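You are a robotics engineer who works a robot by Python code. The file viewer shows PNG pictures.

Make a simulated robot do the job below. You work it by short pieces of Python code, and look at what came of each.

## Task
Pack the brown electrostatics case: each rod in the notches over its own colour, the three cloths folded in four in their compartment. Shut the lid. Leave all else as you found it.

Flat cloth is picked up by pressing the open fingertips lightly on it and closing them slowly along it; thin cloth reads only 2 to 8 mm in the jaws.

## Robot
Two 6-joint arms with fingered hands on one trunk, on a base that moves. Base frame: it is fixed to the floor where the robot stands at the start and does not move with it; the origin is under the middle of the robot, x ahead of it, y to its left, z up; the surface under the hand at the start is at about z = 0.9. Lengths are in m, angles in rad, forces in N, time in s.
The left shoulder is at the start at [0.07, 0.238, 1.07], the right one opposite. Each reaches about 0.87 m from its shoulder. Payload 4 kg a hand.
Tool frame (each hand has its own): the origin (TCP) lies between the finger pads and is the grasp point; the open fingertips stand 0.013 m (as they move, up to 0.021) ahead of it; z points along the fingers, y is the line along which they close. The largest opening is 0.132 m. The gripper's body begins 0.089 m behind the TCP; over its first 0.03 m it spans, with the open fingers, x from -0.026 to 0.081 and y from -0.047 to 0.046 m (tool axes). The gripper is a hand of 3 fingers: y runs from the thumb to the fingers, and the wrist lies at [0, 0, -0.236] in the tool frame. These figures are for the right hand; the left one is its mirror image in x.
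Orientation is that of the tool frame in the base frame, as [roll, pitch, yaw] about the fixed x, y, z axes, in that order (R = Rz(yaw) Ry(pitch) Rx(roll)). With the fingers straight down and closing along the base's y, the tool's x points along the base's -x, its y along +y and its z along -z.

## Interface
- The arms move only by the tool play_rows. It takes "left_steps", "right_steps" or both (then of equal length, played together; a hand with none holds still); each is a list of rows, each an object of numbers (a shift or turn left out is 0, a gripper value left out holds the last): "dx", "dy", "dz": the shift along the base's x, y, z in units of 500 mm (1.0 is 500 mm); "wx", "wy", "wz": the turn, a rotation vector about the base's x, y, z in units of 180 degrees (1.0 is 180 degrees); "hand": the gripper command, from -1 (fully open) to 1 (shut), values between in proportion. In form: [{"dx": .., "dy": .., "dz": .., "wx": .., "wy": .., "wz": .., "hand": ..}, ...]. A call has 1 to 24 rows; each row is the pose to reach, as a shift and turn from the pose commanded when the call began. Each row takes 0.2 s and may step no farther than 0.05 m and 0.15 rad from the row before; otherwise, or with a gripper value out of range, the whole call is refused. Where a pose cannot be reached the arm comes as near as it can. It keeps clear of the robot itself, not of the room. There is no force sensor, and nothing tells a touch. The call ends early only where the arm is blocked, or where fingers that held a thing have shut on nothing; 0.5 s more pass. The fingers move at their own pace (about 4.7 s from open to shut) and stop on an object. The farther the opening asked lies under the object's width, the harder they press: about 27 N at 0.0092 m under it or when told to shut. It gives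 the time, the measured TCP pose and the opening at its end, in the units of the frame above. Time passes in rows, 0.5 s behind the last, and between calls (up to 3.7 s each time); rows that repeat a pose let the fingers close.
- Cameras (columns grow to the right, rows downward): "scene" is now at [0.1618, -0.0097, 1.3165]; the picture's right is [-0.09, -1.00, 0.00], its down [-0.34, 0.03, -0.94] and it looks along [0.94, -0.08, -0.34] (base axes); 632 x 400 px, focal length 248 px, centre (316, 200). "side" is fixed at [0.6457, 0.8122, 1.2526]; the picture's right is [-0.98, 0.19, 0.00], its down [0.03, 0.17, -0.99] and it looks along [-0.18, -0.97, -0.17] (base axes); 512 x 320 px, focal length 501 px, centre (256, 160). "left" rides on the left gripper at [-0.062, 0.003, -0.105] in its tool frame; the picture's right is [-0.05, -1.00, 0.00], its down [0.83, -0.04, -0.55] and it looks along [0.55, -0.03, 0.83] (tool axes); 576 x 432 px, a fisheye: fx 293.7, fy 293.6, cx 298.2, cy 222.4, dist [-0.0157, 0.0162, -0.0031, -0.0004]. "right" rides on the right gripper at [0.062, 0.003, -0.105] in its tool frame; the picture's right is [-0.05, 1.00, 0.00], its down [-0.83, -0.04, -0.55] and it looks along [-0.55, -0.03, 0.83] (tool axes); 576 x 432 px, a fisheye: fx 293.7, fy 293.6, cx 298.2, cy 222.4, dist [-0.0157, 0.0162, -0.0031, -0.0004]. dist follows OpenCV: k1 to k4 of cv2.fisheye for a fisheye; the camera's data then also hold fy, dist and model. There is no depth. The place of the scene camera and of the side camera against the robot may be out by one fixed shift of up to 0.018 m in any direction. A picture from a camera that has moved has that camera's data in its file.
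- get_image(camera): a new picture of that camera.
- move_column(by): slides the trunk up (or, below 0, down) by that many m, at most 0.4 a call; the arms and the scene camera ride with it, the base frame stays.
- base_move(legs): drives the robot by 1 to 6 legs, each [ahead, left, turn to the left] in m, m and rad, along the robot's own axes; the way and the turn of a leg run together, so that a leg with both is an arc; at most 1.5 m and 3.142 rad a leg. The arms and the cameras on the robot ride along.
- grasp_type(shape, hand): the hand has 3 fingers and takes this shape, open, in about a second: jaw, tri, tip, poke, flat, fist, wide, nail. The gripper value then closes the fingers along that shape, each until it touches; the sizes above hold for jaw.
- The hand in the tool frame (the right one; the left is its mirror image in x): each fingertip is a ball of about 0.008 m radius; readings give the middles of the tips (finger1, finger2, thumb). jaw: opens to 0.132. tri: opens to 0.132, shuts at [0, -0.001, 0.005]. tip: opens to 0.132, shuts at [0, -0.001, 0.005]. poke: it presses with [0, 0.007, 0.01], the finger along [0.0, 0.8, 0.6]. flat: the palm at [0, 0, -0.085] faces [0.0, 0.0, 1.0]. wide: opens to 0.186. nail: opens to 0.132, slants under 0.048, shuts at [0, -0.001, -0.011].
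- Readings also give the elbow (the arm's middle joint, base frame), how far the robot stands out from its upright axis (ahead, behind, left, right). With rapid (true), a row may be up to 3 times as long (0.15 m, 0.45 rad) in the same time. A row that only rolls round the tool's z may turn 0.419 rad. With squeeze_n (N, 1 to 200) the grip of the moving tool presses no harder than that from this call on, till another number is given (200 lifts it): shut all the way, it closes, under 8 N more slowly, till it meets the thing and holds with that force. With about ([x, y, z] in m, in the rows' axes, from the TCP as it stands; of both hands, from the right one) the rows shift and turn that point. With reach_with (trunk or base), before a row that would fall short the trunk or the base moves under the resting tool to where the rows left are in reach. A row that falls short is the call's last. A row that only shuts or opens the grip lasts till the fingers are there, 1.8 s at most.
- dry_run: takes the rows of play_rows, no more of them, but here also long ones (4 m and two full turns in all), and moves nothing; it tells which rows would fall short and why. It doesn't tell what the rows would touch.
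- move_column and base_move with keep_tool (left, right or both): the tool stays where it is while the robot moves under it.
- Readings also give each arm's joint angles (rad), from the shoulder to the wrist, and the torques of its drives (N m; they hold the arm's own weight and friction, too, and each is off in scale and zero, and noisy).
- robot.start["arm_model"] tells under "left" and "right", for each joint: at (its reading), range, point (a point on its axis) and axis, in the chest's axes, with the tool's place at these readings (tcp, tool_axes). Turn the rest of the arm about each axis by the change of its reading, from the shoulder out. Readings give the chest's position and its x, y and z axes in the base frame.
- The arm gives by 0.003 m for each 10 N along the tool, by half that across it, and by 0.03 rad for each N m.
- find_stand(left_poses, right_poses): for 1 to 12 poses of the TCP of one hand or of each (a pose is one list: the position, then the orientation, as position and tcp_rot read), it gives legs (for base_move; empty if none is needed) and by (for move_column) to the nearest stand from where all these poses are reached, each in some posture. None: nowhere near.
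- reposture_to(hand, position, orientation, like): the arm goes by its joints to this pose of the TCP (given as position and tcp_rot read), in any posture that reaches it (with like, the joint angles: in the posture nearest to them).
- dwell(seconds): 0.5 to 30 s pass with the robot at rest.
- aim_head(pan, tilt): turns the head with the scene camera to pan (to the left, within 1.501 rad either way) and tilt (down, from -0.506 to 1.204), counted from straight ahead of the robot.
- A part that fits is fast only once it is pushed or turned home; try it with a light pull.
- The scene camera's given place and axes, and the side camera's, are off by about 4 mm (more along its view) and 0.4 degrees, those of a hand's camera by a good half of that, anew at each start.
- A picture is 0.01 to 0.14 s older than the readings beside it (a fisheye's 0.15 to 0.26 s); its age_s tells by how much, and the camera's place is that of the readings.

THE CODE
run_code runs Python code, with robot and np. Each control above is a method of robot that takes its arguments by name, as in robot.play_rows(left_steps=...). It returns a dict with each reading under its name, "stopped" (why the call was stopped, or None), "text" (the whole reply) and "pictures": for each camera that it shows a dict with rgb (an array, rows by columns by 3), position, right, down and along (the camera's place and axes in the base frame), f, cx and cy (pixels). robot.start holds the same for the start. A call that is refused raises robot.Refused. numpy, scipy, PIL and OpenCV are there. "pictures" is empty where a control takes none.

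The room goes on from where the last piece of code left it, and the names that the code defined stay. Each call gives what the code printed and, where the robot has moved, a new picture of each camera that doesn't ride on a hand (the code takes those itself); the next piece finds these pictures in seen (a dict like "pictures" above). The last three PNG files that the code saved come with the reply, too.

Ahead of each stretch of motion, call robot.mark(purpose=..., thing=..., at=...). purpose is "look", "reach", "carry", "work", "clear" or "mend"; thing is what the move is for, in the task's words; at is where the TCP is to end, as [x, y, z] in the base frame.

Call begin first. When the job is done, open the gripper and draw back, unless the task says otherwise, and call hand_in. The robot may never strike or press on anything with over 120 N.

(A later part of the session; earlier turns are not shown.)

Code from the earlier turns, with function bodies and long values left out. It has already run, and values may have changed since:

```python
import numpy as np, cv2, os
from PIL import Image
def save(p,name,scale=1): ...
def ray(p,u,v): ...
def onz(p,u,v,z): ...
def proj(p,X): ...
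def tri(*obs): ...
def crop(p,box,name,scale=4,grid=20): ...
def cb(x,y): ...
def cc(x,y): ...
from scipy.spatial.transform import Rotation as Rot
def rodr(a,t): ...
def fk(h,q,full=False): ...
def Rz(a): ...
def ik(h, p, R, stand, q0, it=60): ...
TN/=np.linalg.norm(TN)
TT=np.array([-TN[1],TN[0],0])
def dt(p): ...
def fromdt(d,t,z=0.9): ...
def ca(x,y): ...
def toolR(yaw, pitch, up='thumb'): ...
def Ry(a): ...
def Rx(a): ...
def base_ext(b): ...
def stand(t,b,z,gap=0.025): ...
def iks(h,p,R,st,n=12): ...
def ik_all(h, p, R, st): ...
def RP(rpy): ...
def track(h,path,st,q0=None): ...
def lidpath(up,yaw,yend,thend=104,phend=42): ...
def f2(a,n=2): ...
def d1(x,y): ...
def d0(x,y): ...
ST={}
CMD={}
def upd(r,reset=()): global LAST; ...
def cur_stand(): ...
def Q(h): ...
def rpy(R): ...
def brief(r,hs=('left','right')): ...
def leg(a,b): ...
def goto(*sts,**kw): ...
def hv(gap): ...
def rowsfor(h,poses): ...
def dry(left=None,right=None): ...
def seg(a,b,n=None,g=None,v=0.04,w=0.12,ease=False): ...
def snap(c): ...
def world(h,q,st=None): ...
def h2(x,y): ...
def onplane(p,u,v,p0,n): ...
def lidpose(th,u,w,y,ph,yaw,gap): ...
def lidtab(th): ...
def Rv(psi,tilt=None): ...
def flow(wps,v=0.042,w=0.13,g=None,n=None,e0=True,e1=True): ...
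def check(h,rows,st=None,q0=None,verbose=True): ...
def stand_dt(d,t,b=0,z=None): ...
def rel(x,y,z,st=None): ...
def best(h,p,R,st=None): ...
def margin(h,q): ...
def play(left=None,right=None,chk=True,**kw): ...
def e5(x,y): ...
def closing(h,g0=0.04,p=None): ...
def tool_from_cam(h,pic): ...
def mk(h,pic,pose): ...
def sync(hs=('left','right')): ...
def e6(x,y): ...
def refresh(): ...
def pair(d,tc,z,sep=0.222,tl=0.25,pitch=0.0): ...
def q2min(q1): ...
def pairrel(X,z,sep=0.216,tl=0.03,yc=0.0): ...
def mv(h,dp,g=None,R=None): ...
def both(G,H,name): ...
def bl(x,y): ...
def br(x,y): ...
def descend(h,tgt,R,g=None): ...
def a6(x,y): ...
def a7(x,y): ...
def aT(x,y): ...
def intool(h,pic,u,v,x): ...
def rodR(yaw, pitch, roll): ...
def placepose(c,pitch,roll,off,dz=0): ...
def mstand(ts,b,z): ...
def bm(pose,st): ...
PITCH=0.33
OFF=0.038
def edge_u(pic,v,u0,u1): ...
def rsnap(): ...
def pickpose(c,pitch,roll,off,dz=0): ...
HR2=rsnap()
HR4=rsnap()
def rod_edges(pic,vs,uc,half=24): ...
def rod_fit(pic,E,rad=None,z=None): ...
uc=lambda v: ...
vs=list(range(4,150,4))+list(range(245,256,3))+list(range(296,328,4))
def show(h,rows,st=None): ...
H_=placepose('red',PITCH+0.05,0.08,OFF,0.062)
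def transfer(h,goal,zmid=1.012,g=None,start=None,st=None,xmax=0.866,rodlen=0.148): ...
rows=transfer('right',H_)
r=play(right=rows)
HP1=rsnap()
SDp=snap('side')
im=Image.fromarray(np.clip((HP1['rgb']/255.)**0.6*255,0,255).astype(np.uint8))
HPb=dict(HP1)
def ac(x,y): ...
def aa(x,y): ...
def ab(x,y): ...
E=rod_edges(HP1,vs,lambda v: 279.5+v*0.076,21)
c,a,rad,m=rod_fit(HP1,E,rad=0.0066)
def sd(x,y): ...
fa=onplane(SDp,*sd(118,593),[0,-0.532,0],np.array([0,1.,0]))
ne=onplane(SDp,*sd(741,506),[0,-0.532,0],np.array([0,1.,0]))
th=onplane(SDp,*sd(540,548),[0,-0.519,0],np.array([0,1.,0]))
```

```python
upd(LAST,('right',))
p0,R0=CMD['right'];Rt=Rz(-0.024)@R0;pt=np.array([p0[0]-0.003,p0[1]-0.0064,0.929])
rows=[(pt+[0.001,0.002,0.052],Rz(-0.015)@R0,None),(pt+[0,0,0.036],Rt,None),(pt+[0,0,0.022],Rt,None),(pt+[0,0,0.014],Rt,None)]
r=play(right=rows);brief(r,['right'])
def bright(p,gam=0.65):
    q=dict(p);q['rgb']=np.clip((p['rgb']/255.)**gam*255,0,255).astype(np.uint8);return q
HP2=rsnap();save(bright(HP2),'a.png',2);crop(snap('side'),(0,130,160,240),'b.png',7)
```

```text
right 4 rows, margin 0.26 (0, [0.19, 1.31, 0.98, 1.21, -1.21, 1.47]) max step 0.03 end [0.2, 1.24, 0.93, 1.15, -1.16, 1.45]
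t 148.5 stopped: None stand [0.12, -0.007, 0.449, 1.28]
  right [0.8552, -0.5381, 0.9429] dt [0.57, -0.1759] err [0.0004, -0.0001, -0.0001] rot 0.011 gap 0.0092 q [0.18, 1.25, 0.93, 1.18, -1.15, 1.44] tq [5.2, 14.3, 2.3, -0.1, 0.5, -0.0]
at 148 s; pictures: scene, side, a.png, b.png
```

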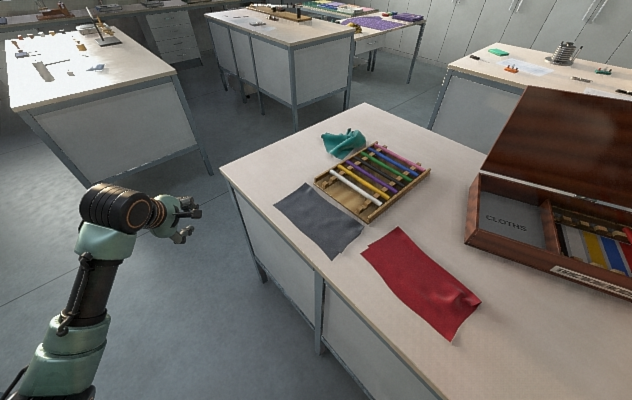

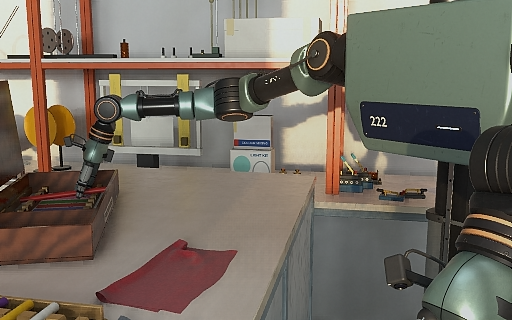

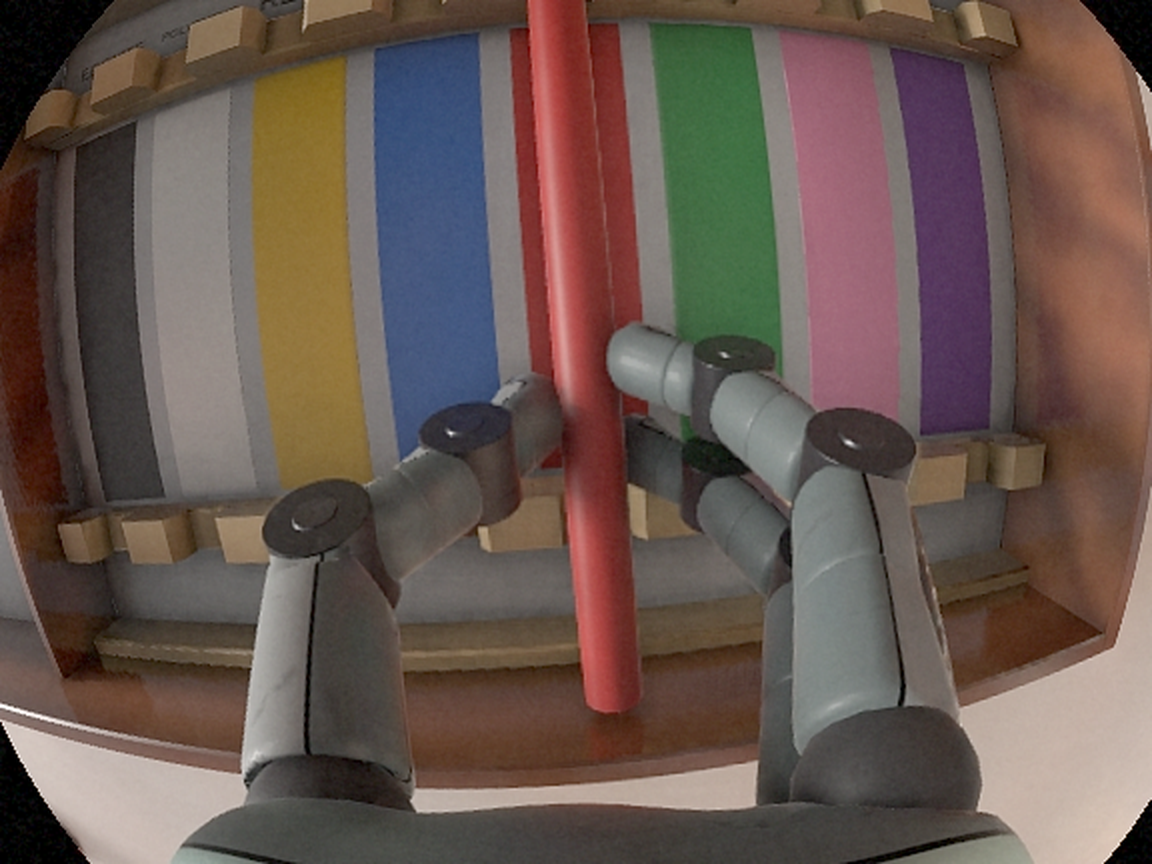

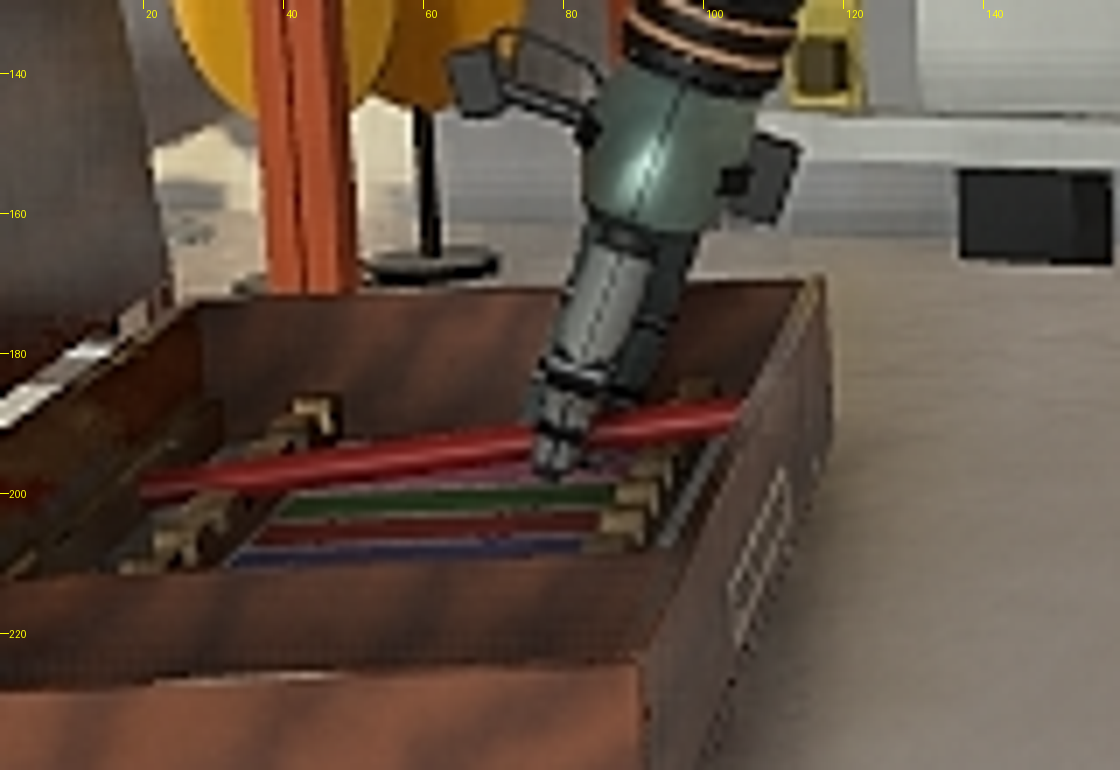

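```python
rows=[(pt+[0,0,dz],Rt,None) for dz in(0.008,0.003,0)]
r=play(right=rows);brief(r,['right'])
HP3=rsnap();save(bright(HP3),'a.png',2);crop(snap('side'),(0,130,160,240),'b.png',7)
```

```text
right 3 rows, margin 0.35 (0, [0.21, 1.23, 0.92, 1.14, -1.15, 1.44]) max step 0.04 end [0.21, 1.21, 0.9, 1.12, -1.14, 1.43]
t 149.6 stopped: None stand [0.119, -0.006, 0.449, 1.28]
  right [0.855, -0.5381, 0.9321] dt [0.5698, -0.176] err [0.0002, -0.0001, 0.0031] rot 0.007 gap 0.0094 q [0.21, 1.22, 0.91, 1.14, -1.14, 1.43] tq [3.9, 12.2, 1.7, 0.0, 0.0, -0.0]
at 150 s; pictures: scene, side, a.png, b.png
```

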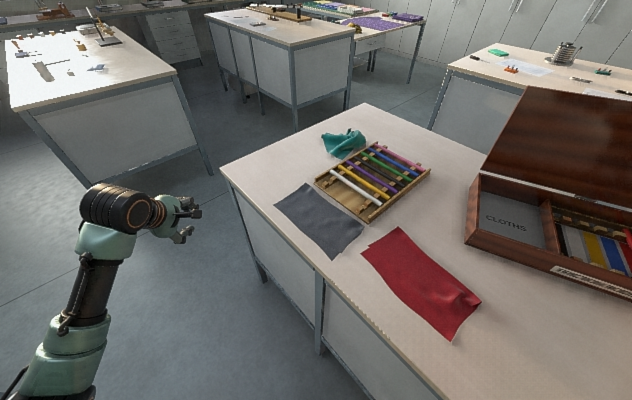

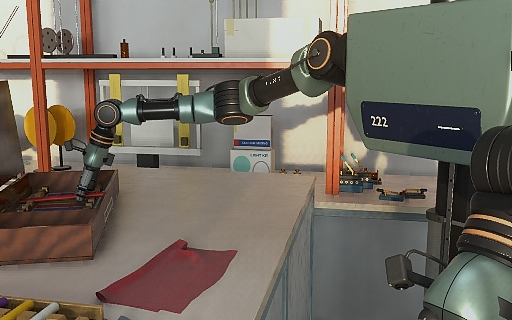

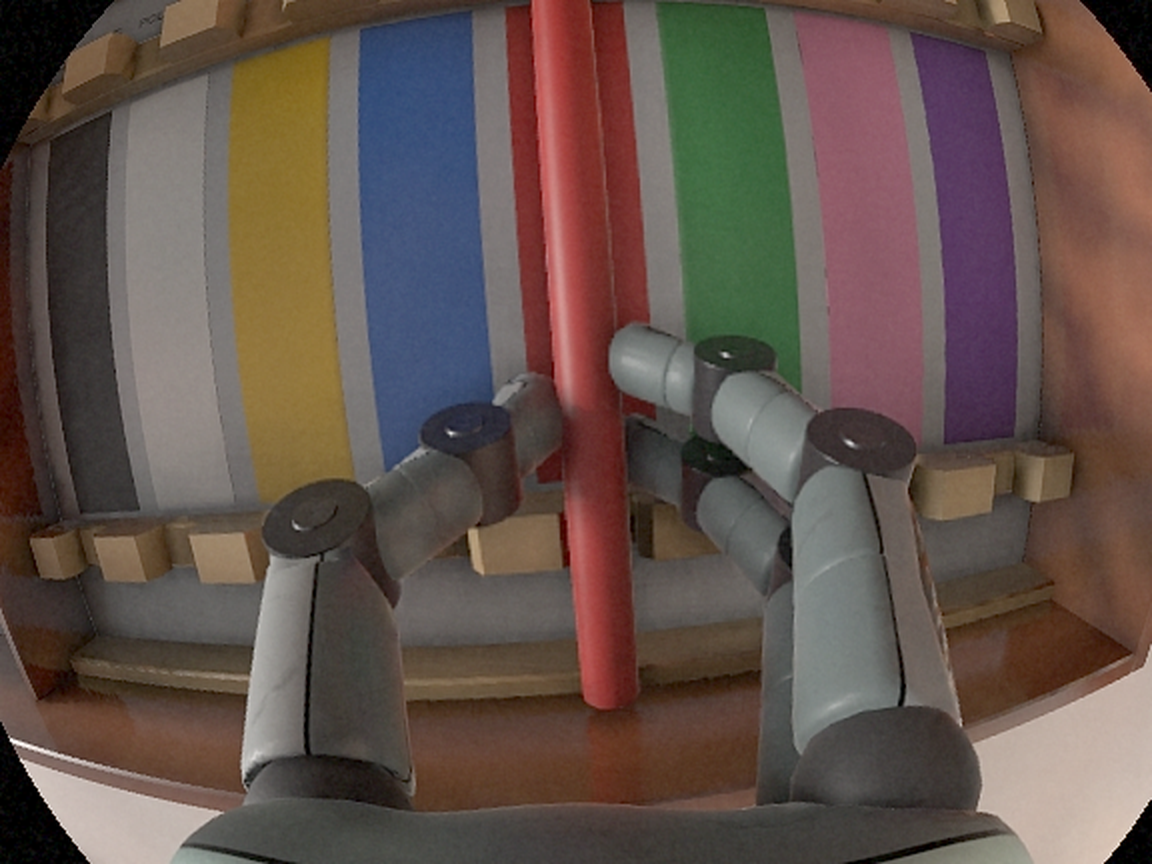

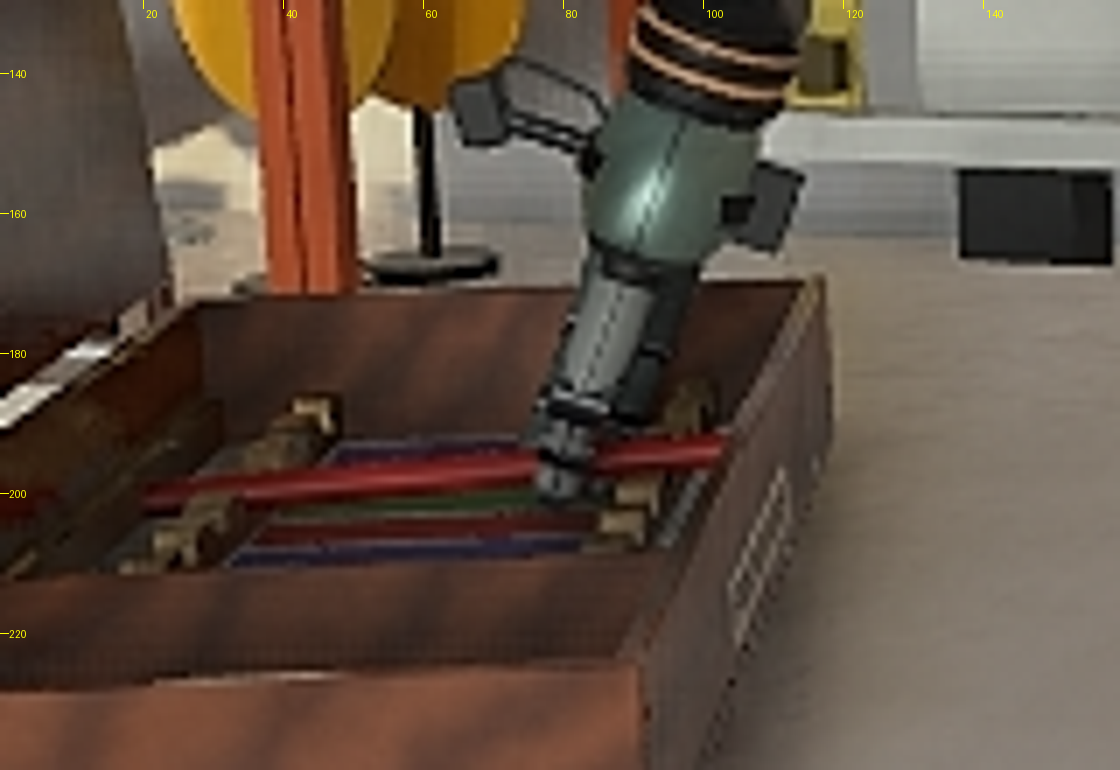

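```python
crop(bright(HP3),(220,230,400,380),'a.png',7,10)
def lines_tri(obs):
    # point on an edge running along y: intersect the planes camera-edge
    A=[];b=[]
    for p,u,v in obs:
        d=ray(p,u,v);n=np.cross(d,[np.sin(0.0105),1,0]);n/=np.linalg.norm(n);A.append(n[[0,2]]);b.append(n@p['position']-n[1]*-0.539)
    A=np.array(A);x=np.linalg.lstsq(A,np.array(b),rcond=None)[0];return x,A@x-b
def edge_v(pic,u,v0,v1):
    col=pic['rgb'][:,u-6:u+7].astype(float).mean(1);return [ (v,f2(col[v],0)) for v in range(v0,v1)]
for p,(v0,v1) in((HP1,(280,308)),(HP2,(308,340)),(HP3,(318,354))):
    col=p['rgb'][:,236:249].astype(float).mean(1);print([(v,int(col[v,0]),int(col[v,1]),int(col[v,2])) for v in range(v0,v1)])
```

```text
[(280, 53, 50, 47), (281, 50, 47, 45), (282, 49, 46, 43), (283, 47, 44, 42), (284, 45, 42, 39), (285, 44, 38, 34), (286, 42, 33, 25), (287, 46, 34, 23), (288, 50, 36, 24), (289, 52, 37, 25), (290, 53, 38, 25), (291, 54, 39, 25), (292, 56, 40, 26), (293, 57, 40, 26), (294, 58, 40, 24), (295, 65, 46, 27), (296, 85, 63, 42), (297, 91, 69, 46), (298, 77, 56, 35), (299, 66, 47, 27), (300, 63, 45, 26), (301, 63, 46, 28), (302, 64, 47, 29), (303, 64, 48, 32), (304, 44, 29, 15), (305, 33, 18, 7), (306, 33, 17, 7), (307, 37, 20, 9)]
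[(308, 51, 48, 44), (309, 51, 46, 40), (310, 47, 39, 30), (311, 46, 36, 25), (312, 48, 37, 25), (313, 50, 38, 25), (314, 51, 38, 26), (315, 55, 42, 28), (316, 56, 42, 28), (317, 58, 44, 29), (318, 59, 45, 30), (319, 61, 46, 31), (320, 61, 46, 30), (321, 62, 47, 31), (322, 63, 46, 30), (323, 63, 45, 28), (324, 72, 53, 33), (325, 89, 68, 45), (326, 90, 69, 45), (327, 78, 59, 37), (328, 69, 50, 30), (329, 66, 48, 29), (330, 65, 48, 30), (331, 65, 48, 30), (332, 63, 47, 30), (333, 63, 47, 32), (334, 43, 28, 16), (335, 29, 15, 6), (336, 31, 16, 7), (337, 34, 18, 9), (338, 36, 19, 9), (339, 38, 20, 9)]
[(318, 50, 47, 45), (319, 48, 45, 43), (320, 48, 45, 42), (321, 47, 41, 37), (322, 39, 31, 24), (323, 39, 28, 19), (324, 46, 32, 22), (325, 46, 33, 22), (326, 47, 35, 23), (327, 48, 35, 24), (328, 49, 36, 24), (329, 52, 38, 25), (330, 54, 40, 26), (331, 57, 42, 29), (332, 55, 40, 27), (333, 55, 40, 27), (334, 57, 41, 27), (335, 57, 42, 27), (336, 61, 44, 28), (337, 60, 43, 25), (338, 72, 52, 33), (339, 88, 66, 43), (340, 89, 66, 44), (341, 82, 61, 39), (342, 68, 48, 27), (343, 66, 48, 29), (344, 66, 48, 29), (345, 65, 47, 29), (346, 64, 46, 29), (347, 66, 49, 33), (348, 58, 43, 29), (349, 34, 20, 9), (350, 26, 12, 4), (351, 29, 14, 6), (352, 32, 16, 8), (353, 34, 18, 9)]
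at 150 s; pictures: a.png
```

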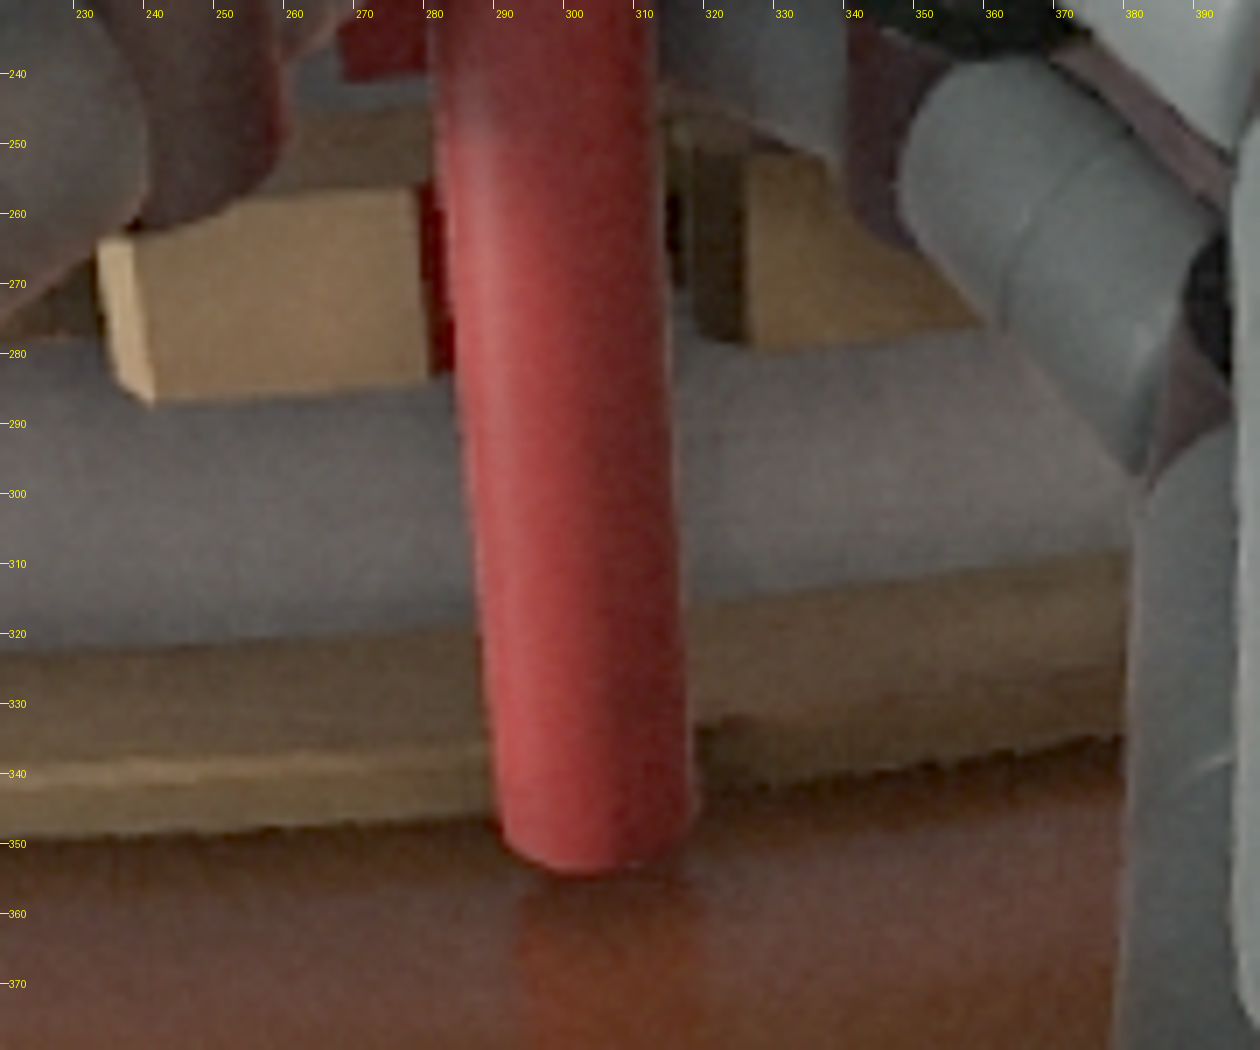

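```python
print('floor edge',lines_tri([(HP1,242,285.5),(HP2,242,309.8),(HP3,242,321.6)]))
print('top edge',lines_tri([(HP1,242,296.7),(HP2,242,325.5),(HP3,242,339.7)]))
print('outer edge',lines_tri([(HP1,242,303.8),(HP2,242,333.8),(HP3,242,348.4)]))
for z in(.934,.938,.942,.946): print(z,onz(HP3,303.5,354.3,z),onz(HP3,304.5,346.5,z-.0066))
for k,tp in enumerate(LAST['right_fingertips']): print(ST['right'][0]+ST['right'][1]@np.array(tp))
print('tooth',[onz(HP3,*q,.925) for q in[(279,256.5),(280,283.5),(326,251),(326,279)]],onz(HP3,270,245.5,.909))
print(tri((HP1,*h2(1000*0+935,436)),(HP2,*h2(1000*0+1008,446)),(HP3,*h2(1033,455))))
print('end tooth near-outer corner',tri((HP1,*h2(975,470)),(HP2,*h2(1043,485)),(HP3,*h2(1072,497))))
```

```text
floor edge (array([0.7832, 0.8969]), array([ 0.0005, -0.0014,  0.0009]))
top edge (array([0.7826, 0.9158]), array([ 0.0005, -0.0015,  0.001 ]))
outer edge (array([0.777 , 0.9164]), array([ 0.0005, -0.0015,  0.001 ]))
0.934 [ 0.7821 -0.5368  0.934 ] [ 0.7821 -0.5379  0.9274]
0.938 [ 0.7852 -0.5367  0.938 ] [ 0.7851 -0.5377  0.9314]
0.942 [ 0.7883 -0.5366  0.942 ] [ 0.788  -0.5376  0.9354]
0.946 [ 0.7915 -0.5365  0.946 ] [ 0.791  -0.5375  0.9394]
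[ 0.8671 -0.5503  0.9336]
[ 0.8453 -0.5483  0.9242]
[ 0.8563 -0.5256  0.9284]
tooth [array([ 0.8319, -0.53  ,  0.925 ]), array([ 0.8185, -0.5291,  0.925 ]), array([ 0.8323, -0.5517,  0.925 ]), array([ 0.8184, -0.551 ,  0.925 ])] [ 0.8329 -0.5256  0.909 ]
(array([ 0.8343, -0.6589,  0.9336]), [array([ 0.2, -1.9]), array([0.4, 1.8]), array([-0.6,  0.5])])
end tooth near-outer corner (array([ 0.8179, -0.6837,  0.9292]), [array([-0.4, -1.5]), array([2.2, 2.1]), array([-1.8, -0.4])])
at 150 s; pictures: none, as the robot has not moved
```

```python
pt=pt+[0.0035,0,0]
rows=[(pt+[-0.0015,0,0.002],Rt,None),(pt+[0,0,0.001],Rt,None),(pt+[0,0,-0.0005],Rt,None)]
r=play(right=rows);brief(r,['right'])
HP4=rsnap();crop(bright(HP4),(220,230,400,380),'a.png',6,10);crop(snap('side'),(0,150,160,240),'b.png',7)
```

```text
right 3 rows, margin 0.38 (0, [0.25, 1.19, 0.88, 1.1, -1.16, 1.42]) max step 0.05 end [0.27, 1.18, 0.87, 1.08, -1.16, 1.4]
t 150.4 stopped: None stand [0.118, -0.006, 0.449, 1.28]
  right [0.8577, -0.538, 0.9319] dt [0.5723, -0.1749] err [-0.0006, -0.0, 0.0034] rot 0.008 gap 0.0094 q [0.24, 1.2, 0.89, 1.11, -1.15, 1.41] tq [4.0, 11.5, 1.8, -0.1, -0.1, -0.1]
at 150 s; pictures: scene, side, a.png, b.png
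```

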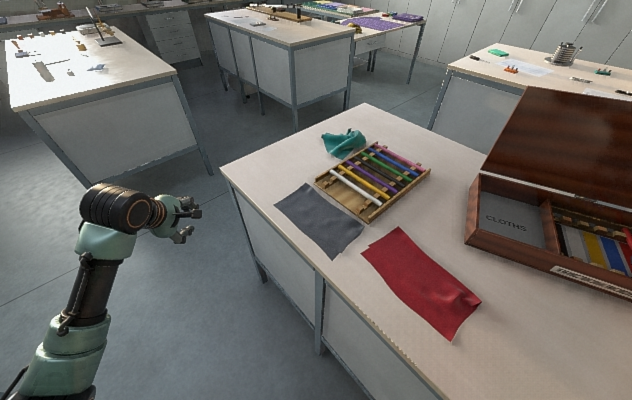

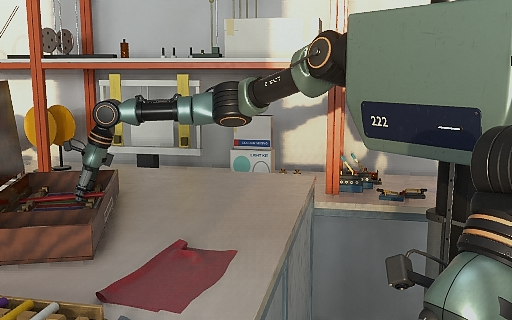

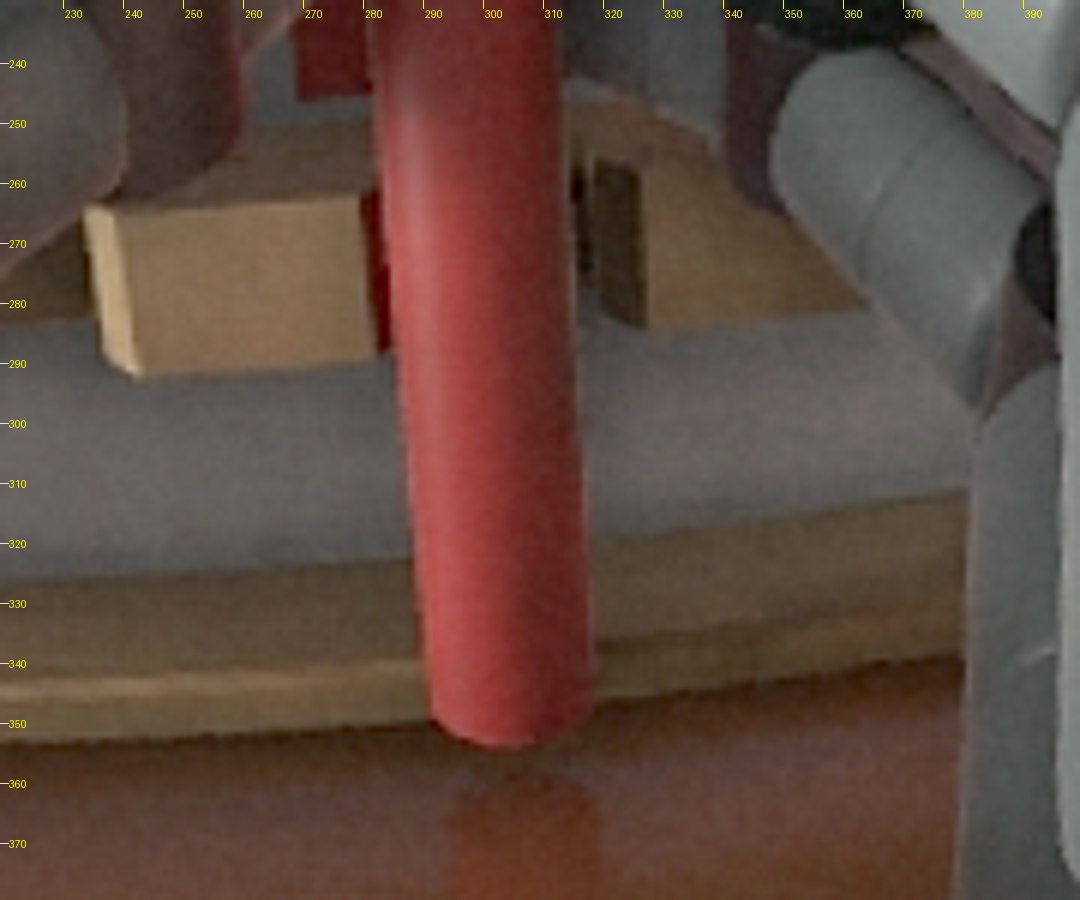

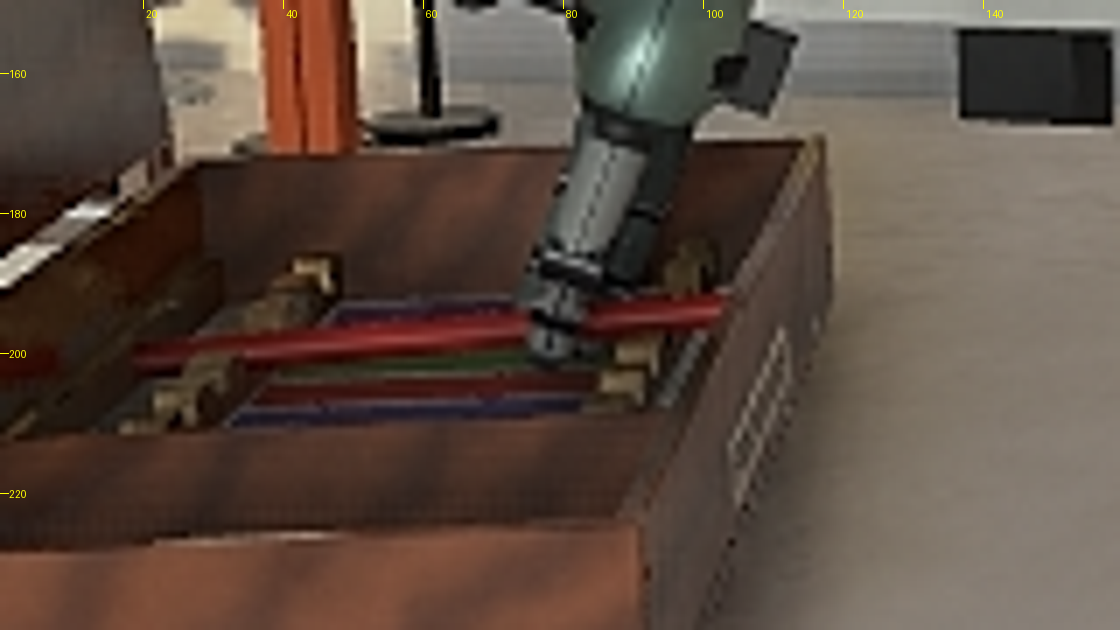

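```python
pt=pt+[0.0045,0,0]
rows=[(pt+[-0.002,0,0.002],Rt,None),(pt+[0,0,0.001],Rt,None),(pt+[0,0,-0.0005],Rt,None)]
r=play(right=rows);brief(r,['right'])
HP4=rsnap();crop(bright(HP4),(220,230,400,380),'a.png',6,10);crop(snap('side'),(0,150,160,240),'b.png',7)
```

```text
right 3 rows, margin 0.4 (0, [0.31, 1.17, 0.85, 1.05, -1.17, 1.39]) max step 0.06 end [0.34, 1.15, 0.83, 1.03, -1.17, 1.38]
t 151.3 stopped: None stand [0.119, -0.006, 0.449, 1.28]
  right [0.8623, -0.5383, 0.9289] dt [0.5766, -0.1734] err [-0.0005, -0.0003, 0.0004] rot 0.006 gap 0.0082 q [0.3, 1.17, 0.85, 1.06, -1.16, 1.39] tq [5.4, 13.3, 3.4, 0.0, 0.3, -0.1]
at 151 s; pictures: scene, side, a.png, b.png
```

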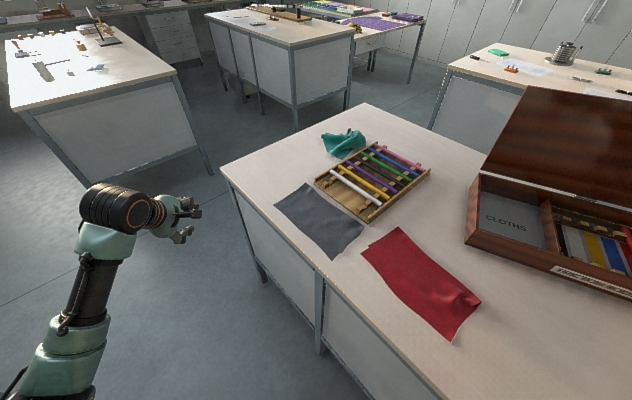

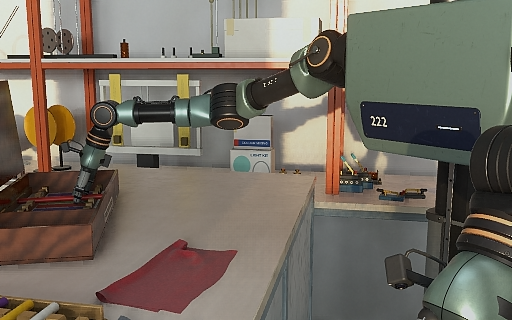

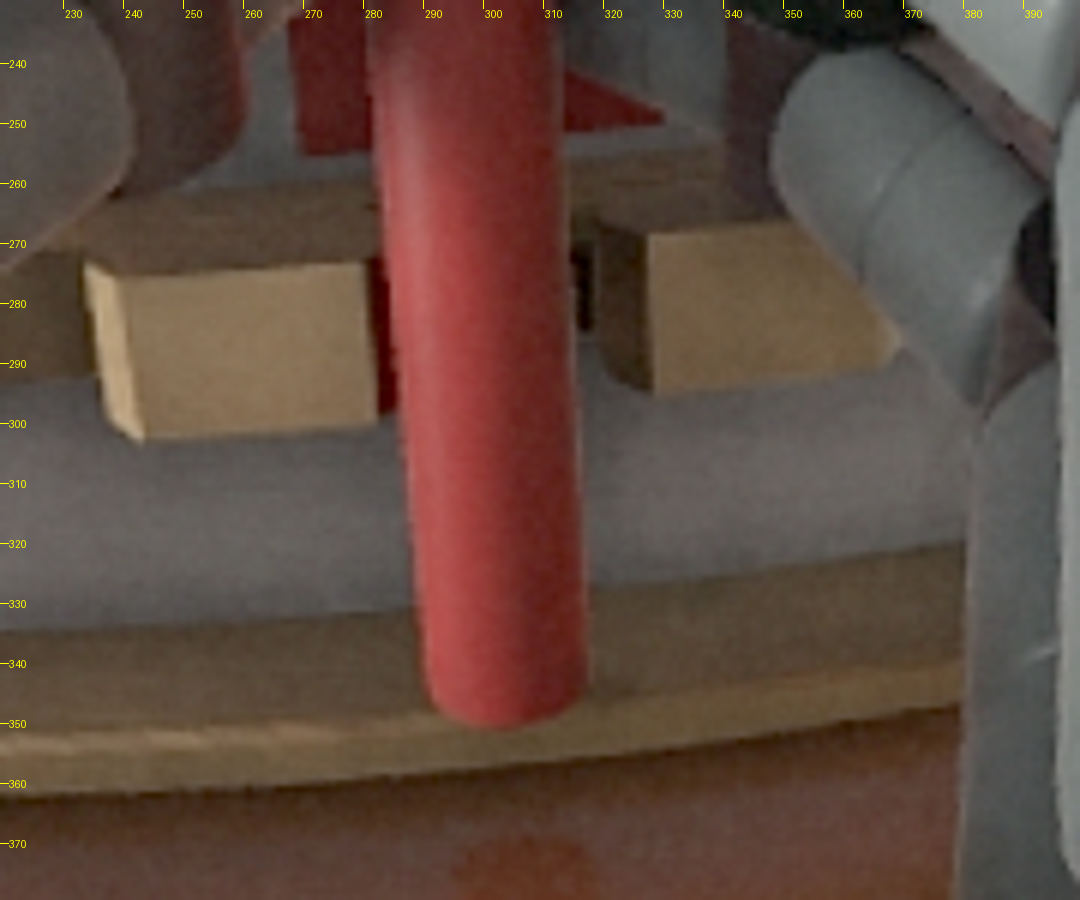

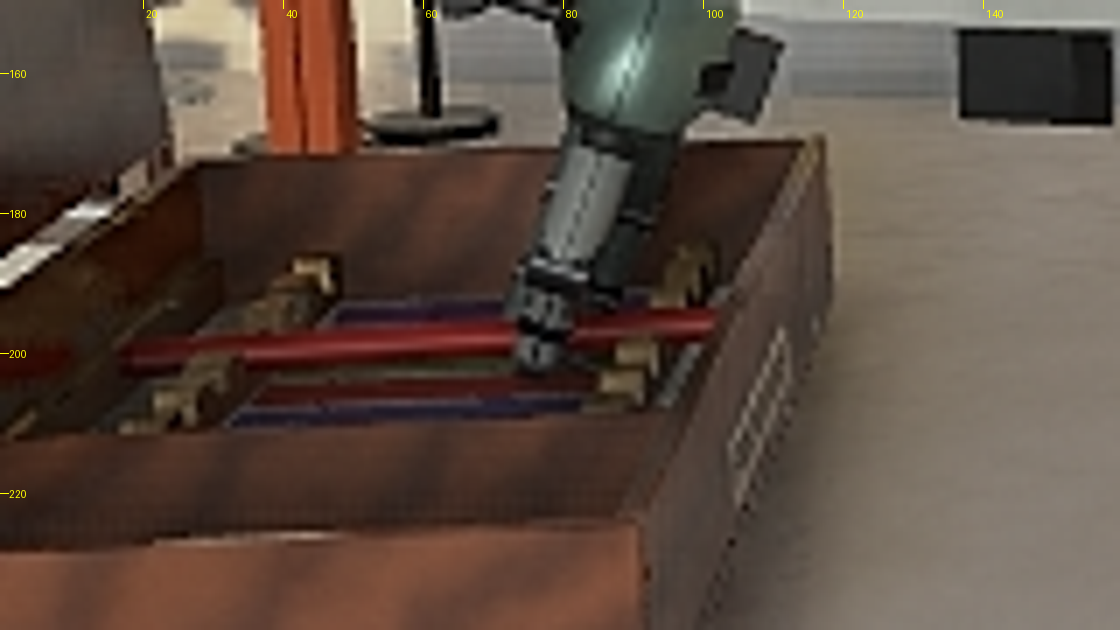

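```python
SLOT=dict(zip(['black','white','yellow','blue','red','green','pink','purple'],-0.5388+0.0402*(4-np.arange(8))))
CY=-0.0105
PROLL=dict(black=-0.40,white=0.08,yellow=0.08,blue=0.08,red=0.08,green=0.12,pink=0.12,purple=0.55)
def slotpt(c,off): return np.array([0.900-CY*(SLOT[c]+0.539)-off,SLOT[c]-CY*off,0.9285])
def placepose(c,pitch,roll,off,dz=0):
    R,a=rodR(CY,pitch,roll);return (slotpt(c,off)+[0,0,dz],R)
GO=hv(0.0205)
def release_rows(roll):
    p,R=CMD['right'];up=np.array([0,np.sin(roll),np.cos(roll)])
    rows=[(p,R,GO)]*2+[(p+up*0.006,R,GO),(p+up*0.02,R,GO)]
    top=p+up*0.024;top[2]=p[2]+0.045
    return rows+[(top,R,GO)]
def to_rod(c,roll_from,pitch=PITCH,roll=0.08,off=OFF,hover_only=False):
    rows=release_rows(roll_from)
    G=pickpose(c,pitch,roll,off);st_=(rows[-1][0]+[0,0,0.022],rows[-1][1])
    rows+=[(st_[0],st_[1],GO)]+transfer('right',(G[0]+[0,0,0.045],G[1]),1.005,GO,start=st_,xmax=0.9)
    if not hover_only: rows+=[(G[0]+[0,0,dz],G[1],GO) for dz in(0.027,0.013,0.004,0)]
    return rows,G
rows,G=to_rod('yellow',0.08)
robot.mark(purpose='clear',thing='red rod',at=f2(rows[5][0],3))
r=play(right=rows[:6]);HP5=rsnap();save(bright(HP5),'b.png',2)
robot.mark(purpose='reach',thing='yellow rod',at=f2(G[0],3))
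r=play(right=rows[6:]);brief(r,['right'])
HR=rsnap();save(HR,'a.png',2)
```

```text
right 6 rows, margin 0.29 (5, [0.31, 1.28, 0.95, 1.12, -1.27, 1.45]) max step 0.04 end [0.31, 1.28, 0.95, 1.12, -1.27, 1.45]
right 21 rows, margin 0.29 (20, [0.95, -0.03, 0.81, 0.14, -1.46, 0.85]) max step 0.09 end [0.95, -0.03, 0.81, 0.14, -1.46, 0.85]
t 158.5 stopped: None stand [0.12, -0.004, 0.449, 1.28]
  right [0.8567, 0.1508, 0.9286] dt [0.3116, 0.4627] err [-0.0003, 0.0014, 0.0001] rot 0.006 gap 0.0202 q [0.95, -0.03, 0.84, 0.14, -1.47, 0.85] tq [13.1, -0.9, 7.6, 0.1, 0.2, 0.0]
at 158 s; pictures: scene, side, b.png, a.png
```

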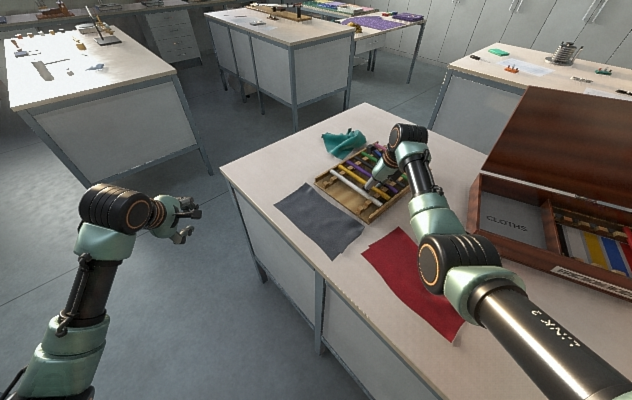

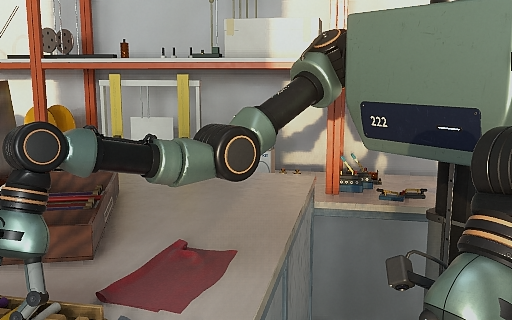

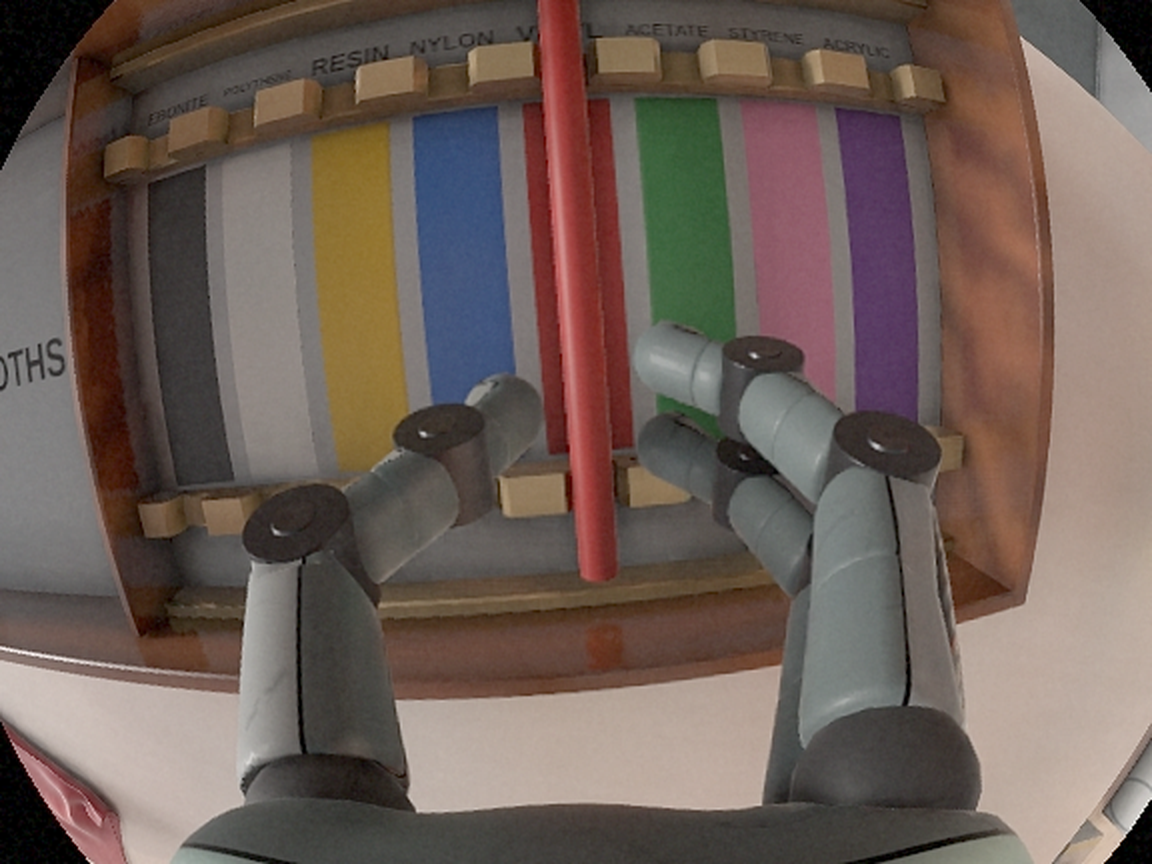

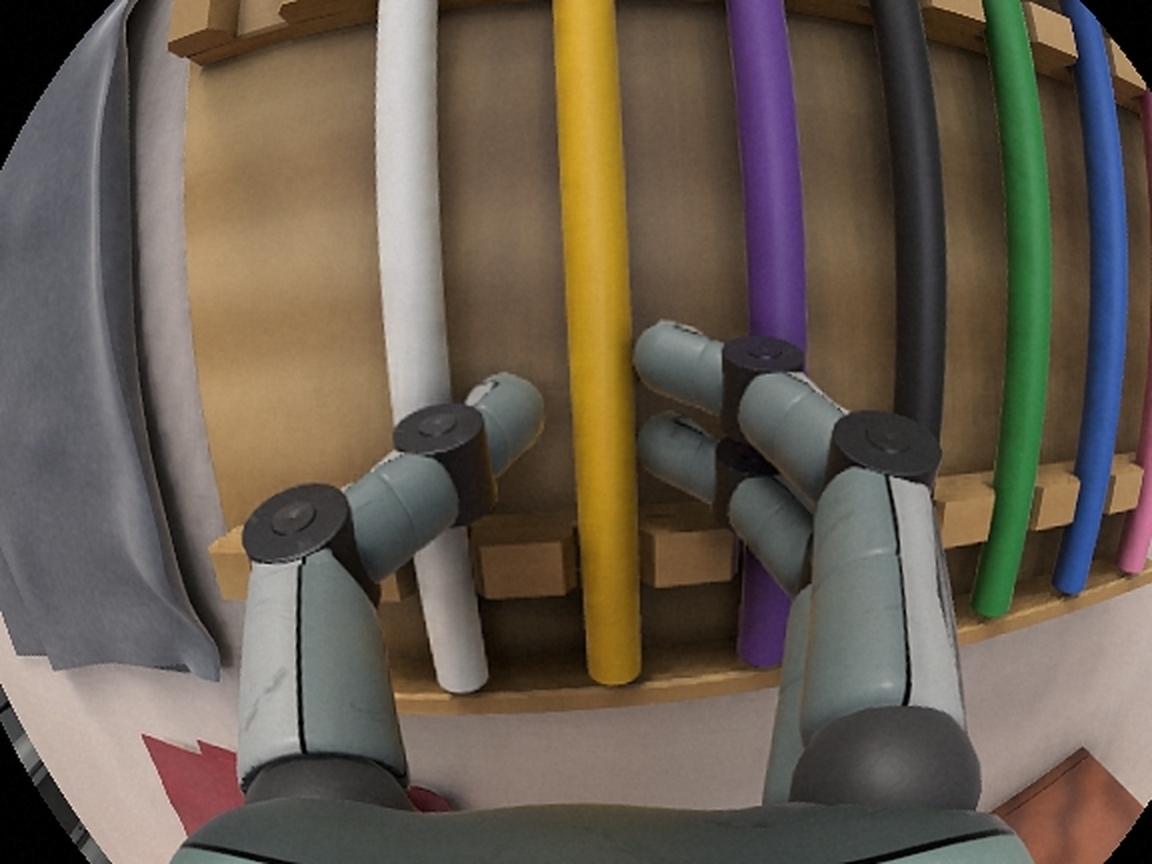

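```python
def near_end_v(pic,u):
    col=cv2.GaussianBlur(pic['rgb'].astype(np.float32),(0,0),0.7)[:,int(u)-2:int(u)+3].mean(1);ref=np.median(col[318:330],axis=0)
    d=np.linalg.norm(col-ref,axis=1);g=np.linalg.norm(np.diff(col,axis=0),axis=1)
    c=[v for v in range(330,366) if g[v]>=g[v-1] and g[v]>=g[v+1] and g[v]>0.45*g[330:366].max()];i=c[0]
    y0,y1,y2=g[i-1:i+2];return i+0.5+0.5*(y0-y2)/(y0-2*y1+y2)
def find_rod(pic,u0=284,sl=0.055,half=27):
    # two passes: coarse, then tight about the found line
    E=rod_edges(pic,vs,lambda v:u0+v*sl,half);w=E[:,2]-E[:,1];ok=(w>22)&(w<36)
    k=np.polyfit(E[ok,0],(E[ok,1]+E[ok,2])/2,1)
    for _ in range(2):
        res=np.abs(np.polyval(k,E[:,0])-(E[:,1]+E[:,2])/2);ok2=ok&(res<max(1.5,np.median(res[ok])*2));k=np.polyfit(E[ok2,0],(E[ok2,1]+E[ok2,2])/2,1)
    E=rod_edges(pic,vs,lambda v:np.polyval(k,v),19);return E,k
def grasp_check(pic):
    E,k=find_rod(pic);c,a,rad,m=rod_fit(pic,E,z=0.925);p,R=pic['pose']
    v=near_end_v(pic,np.polyval(k,340));X=onz(pic,np.polyval(k,340),v,0.925+0.0066+(p[2]-0.9285)*0.0)
    return dict(dd=float((c-p)@TN),e=float((p-X)@TT),v=float(v),n=int(len(E)),line=f2(k,3))
HR2['pose']=HR2['pose'];ref=grasp_check(HR2);print('red',ref);gc=grasp_check(HR);print('yellow',gc)
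def grip_and_lift(gc,lift=0.068):
    p,R=CMD['right'];p=p+TN*(gc['dd']-0.0005)
    r=play(right=[(p,R,GO),(p,R,1.0),(p,R,1.0)],chk=False)
    print('gap',r['right_finger_gap'])
    assert 0.005<r['right_finger_gap']<0.016
    r=play(right=[(p+[0,0,dz],R,None) for dz in(0.005,0.018,0.042,lift)]);brief(r,['right'])
    return rsnap()
def rod_in_hand(pic,droop=0.15,pitch=PITCH):
    E,k=find_rod(pic,281,0.068,24);c,a,rad,m=rod_fit(pic,E,rad=0.0066);p,R=pic['pose']
    mt=R.T@m;ot=R.T@(pic['position']-p)
    y=(mt@ot-mt[2]*0.001)/mt[1];Pt=np.array([0,y,0.001])
    ax,az=np.cos(pitch+droop),np.sin(pitch+droop);at=np.array([ax,-(mt[0]*ax+mt[2]*az)/mt[1],az])
    print('rod in hand',Pt,at,'fit dir',R.T@a,'end v',near_end_v(pic,np.polyval(k,345)));return Pt,at/np.linalg.norm(at)
rod_in_hand(HR4);rod_in_hand(HP1)
robot.mark(purpose='carry',thing='yellow rod',at=f2(slotpt('yellow',OFF),3))
HL=grip_and_lift(gc);RIH=rod_in_hand(HL);save(HL,'a.png',2)
```

```text
red {'dd': 0.00017884813131527404, 'e': 0.0641714531488468, 'v': 338.4292297363281, 'n': 49, 'line': [0.055, 283.451]}
yellow {'dd': 0.0030494652873447213, 'e': 0.06657939191033939, 'v': 341.6923828125, 'n': 49, 'line': [0.047, 291.466]}
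rod in hand [ 0.     -0.0001  0.001 ] [ 0.887  -0.035   0.4618] fit dir [ 0.8951 -0.0342  0.4446] end v 355.61792
rod in hand [0.     0.0001 0.001 ] [ 0.887  -0.0366  0.4618] fit dir [ 0.8888 -0.0364  0.4569] end v 355.7761
gap 0.0087
right 4 rows, margin 0.29 (0, [0.96, -0.03, 0.82, 0.14, -1.48, 0.85]) max step 0.06 end [1.02, -0.03, 0.91, 0.14, -1.63, 0.87]
t 161.9 stopped: None stand [0.12, -0.004, 0.449, 1.28]
  right [0.859, 0.1481, 0.9973] dt [0.3147, 0.4611] err [-0.0003, -0.0003, 0.0008] rot 0.006 gap 0.0087 q [1.01, -0.03, 0.93, 0.14, -1.63, 0.87] tq [14.0, -0.6, 7.0, 0.1, 0.4, 0.0]
rod in hand [ 0.     -0.0006  0.001 ] [ 0.887  -0.002   0.4618] fit dir [0.9443 0.0043 0.3292] end v 345.5649
at 162 s; pictures: scene, side, a.png
```

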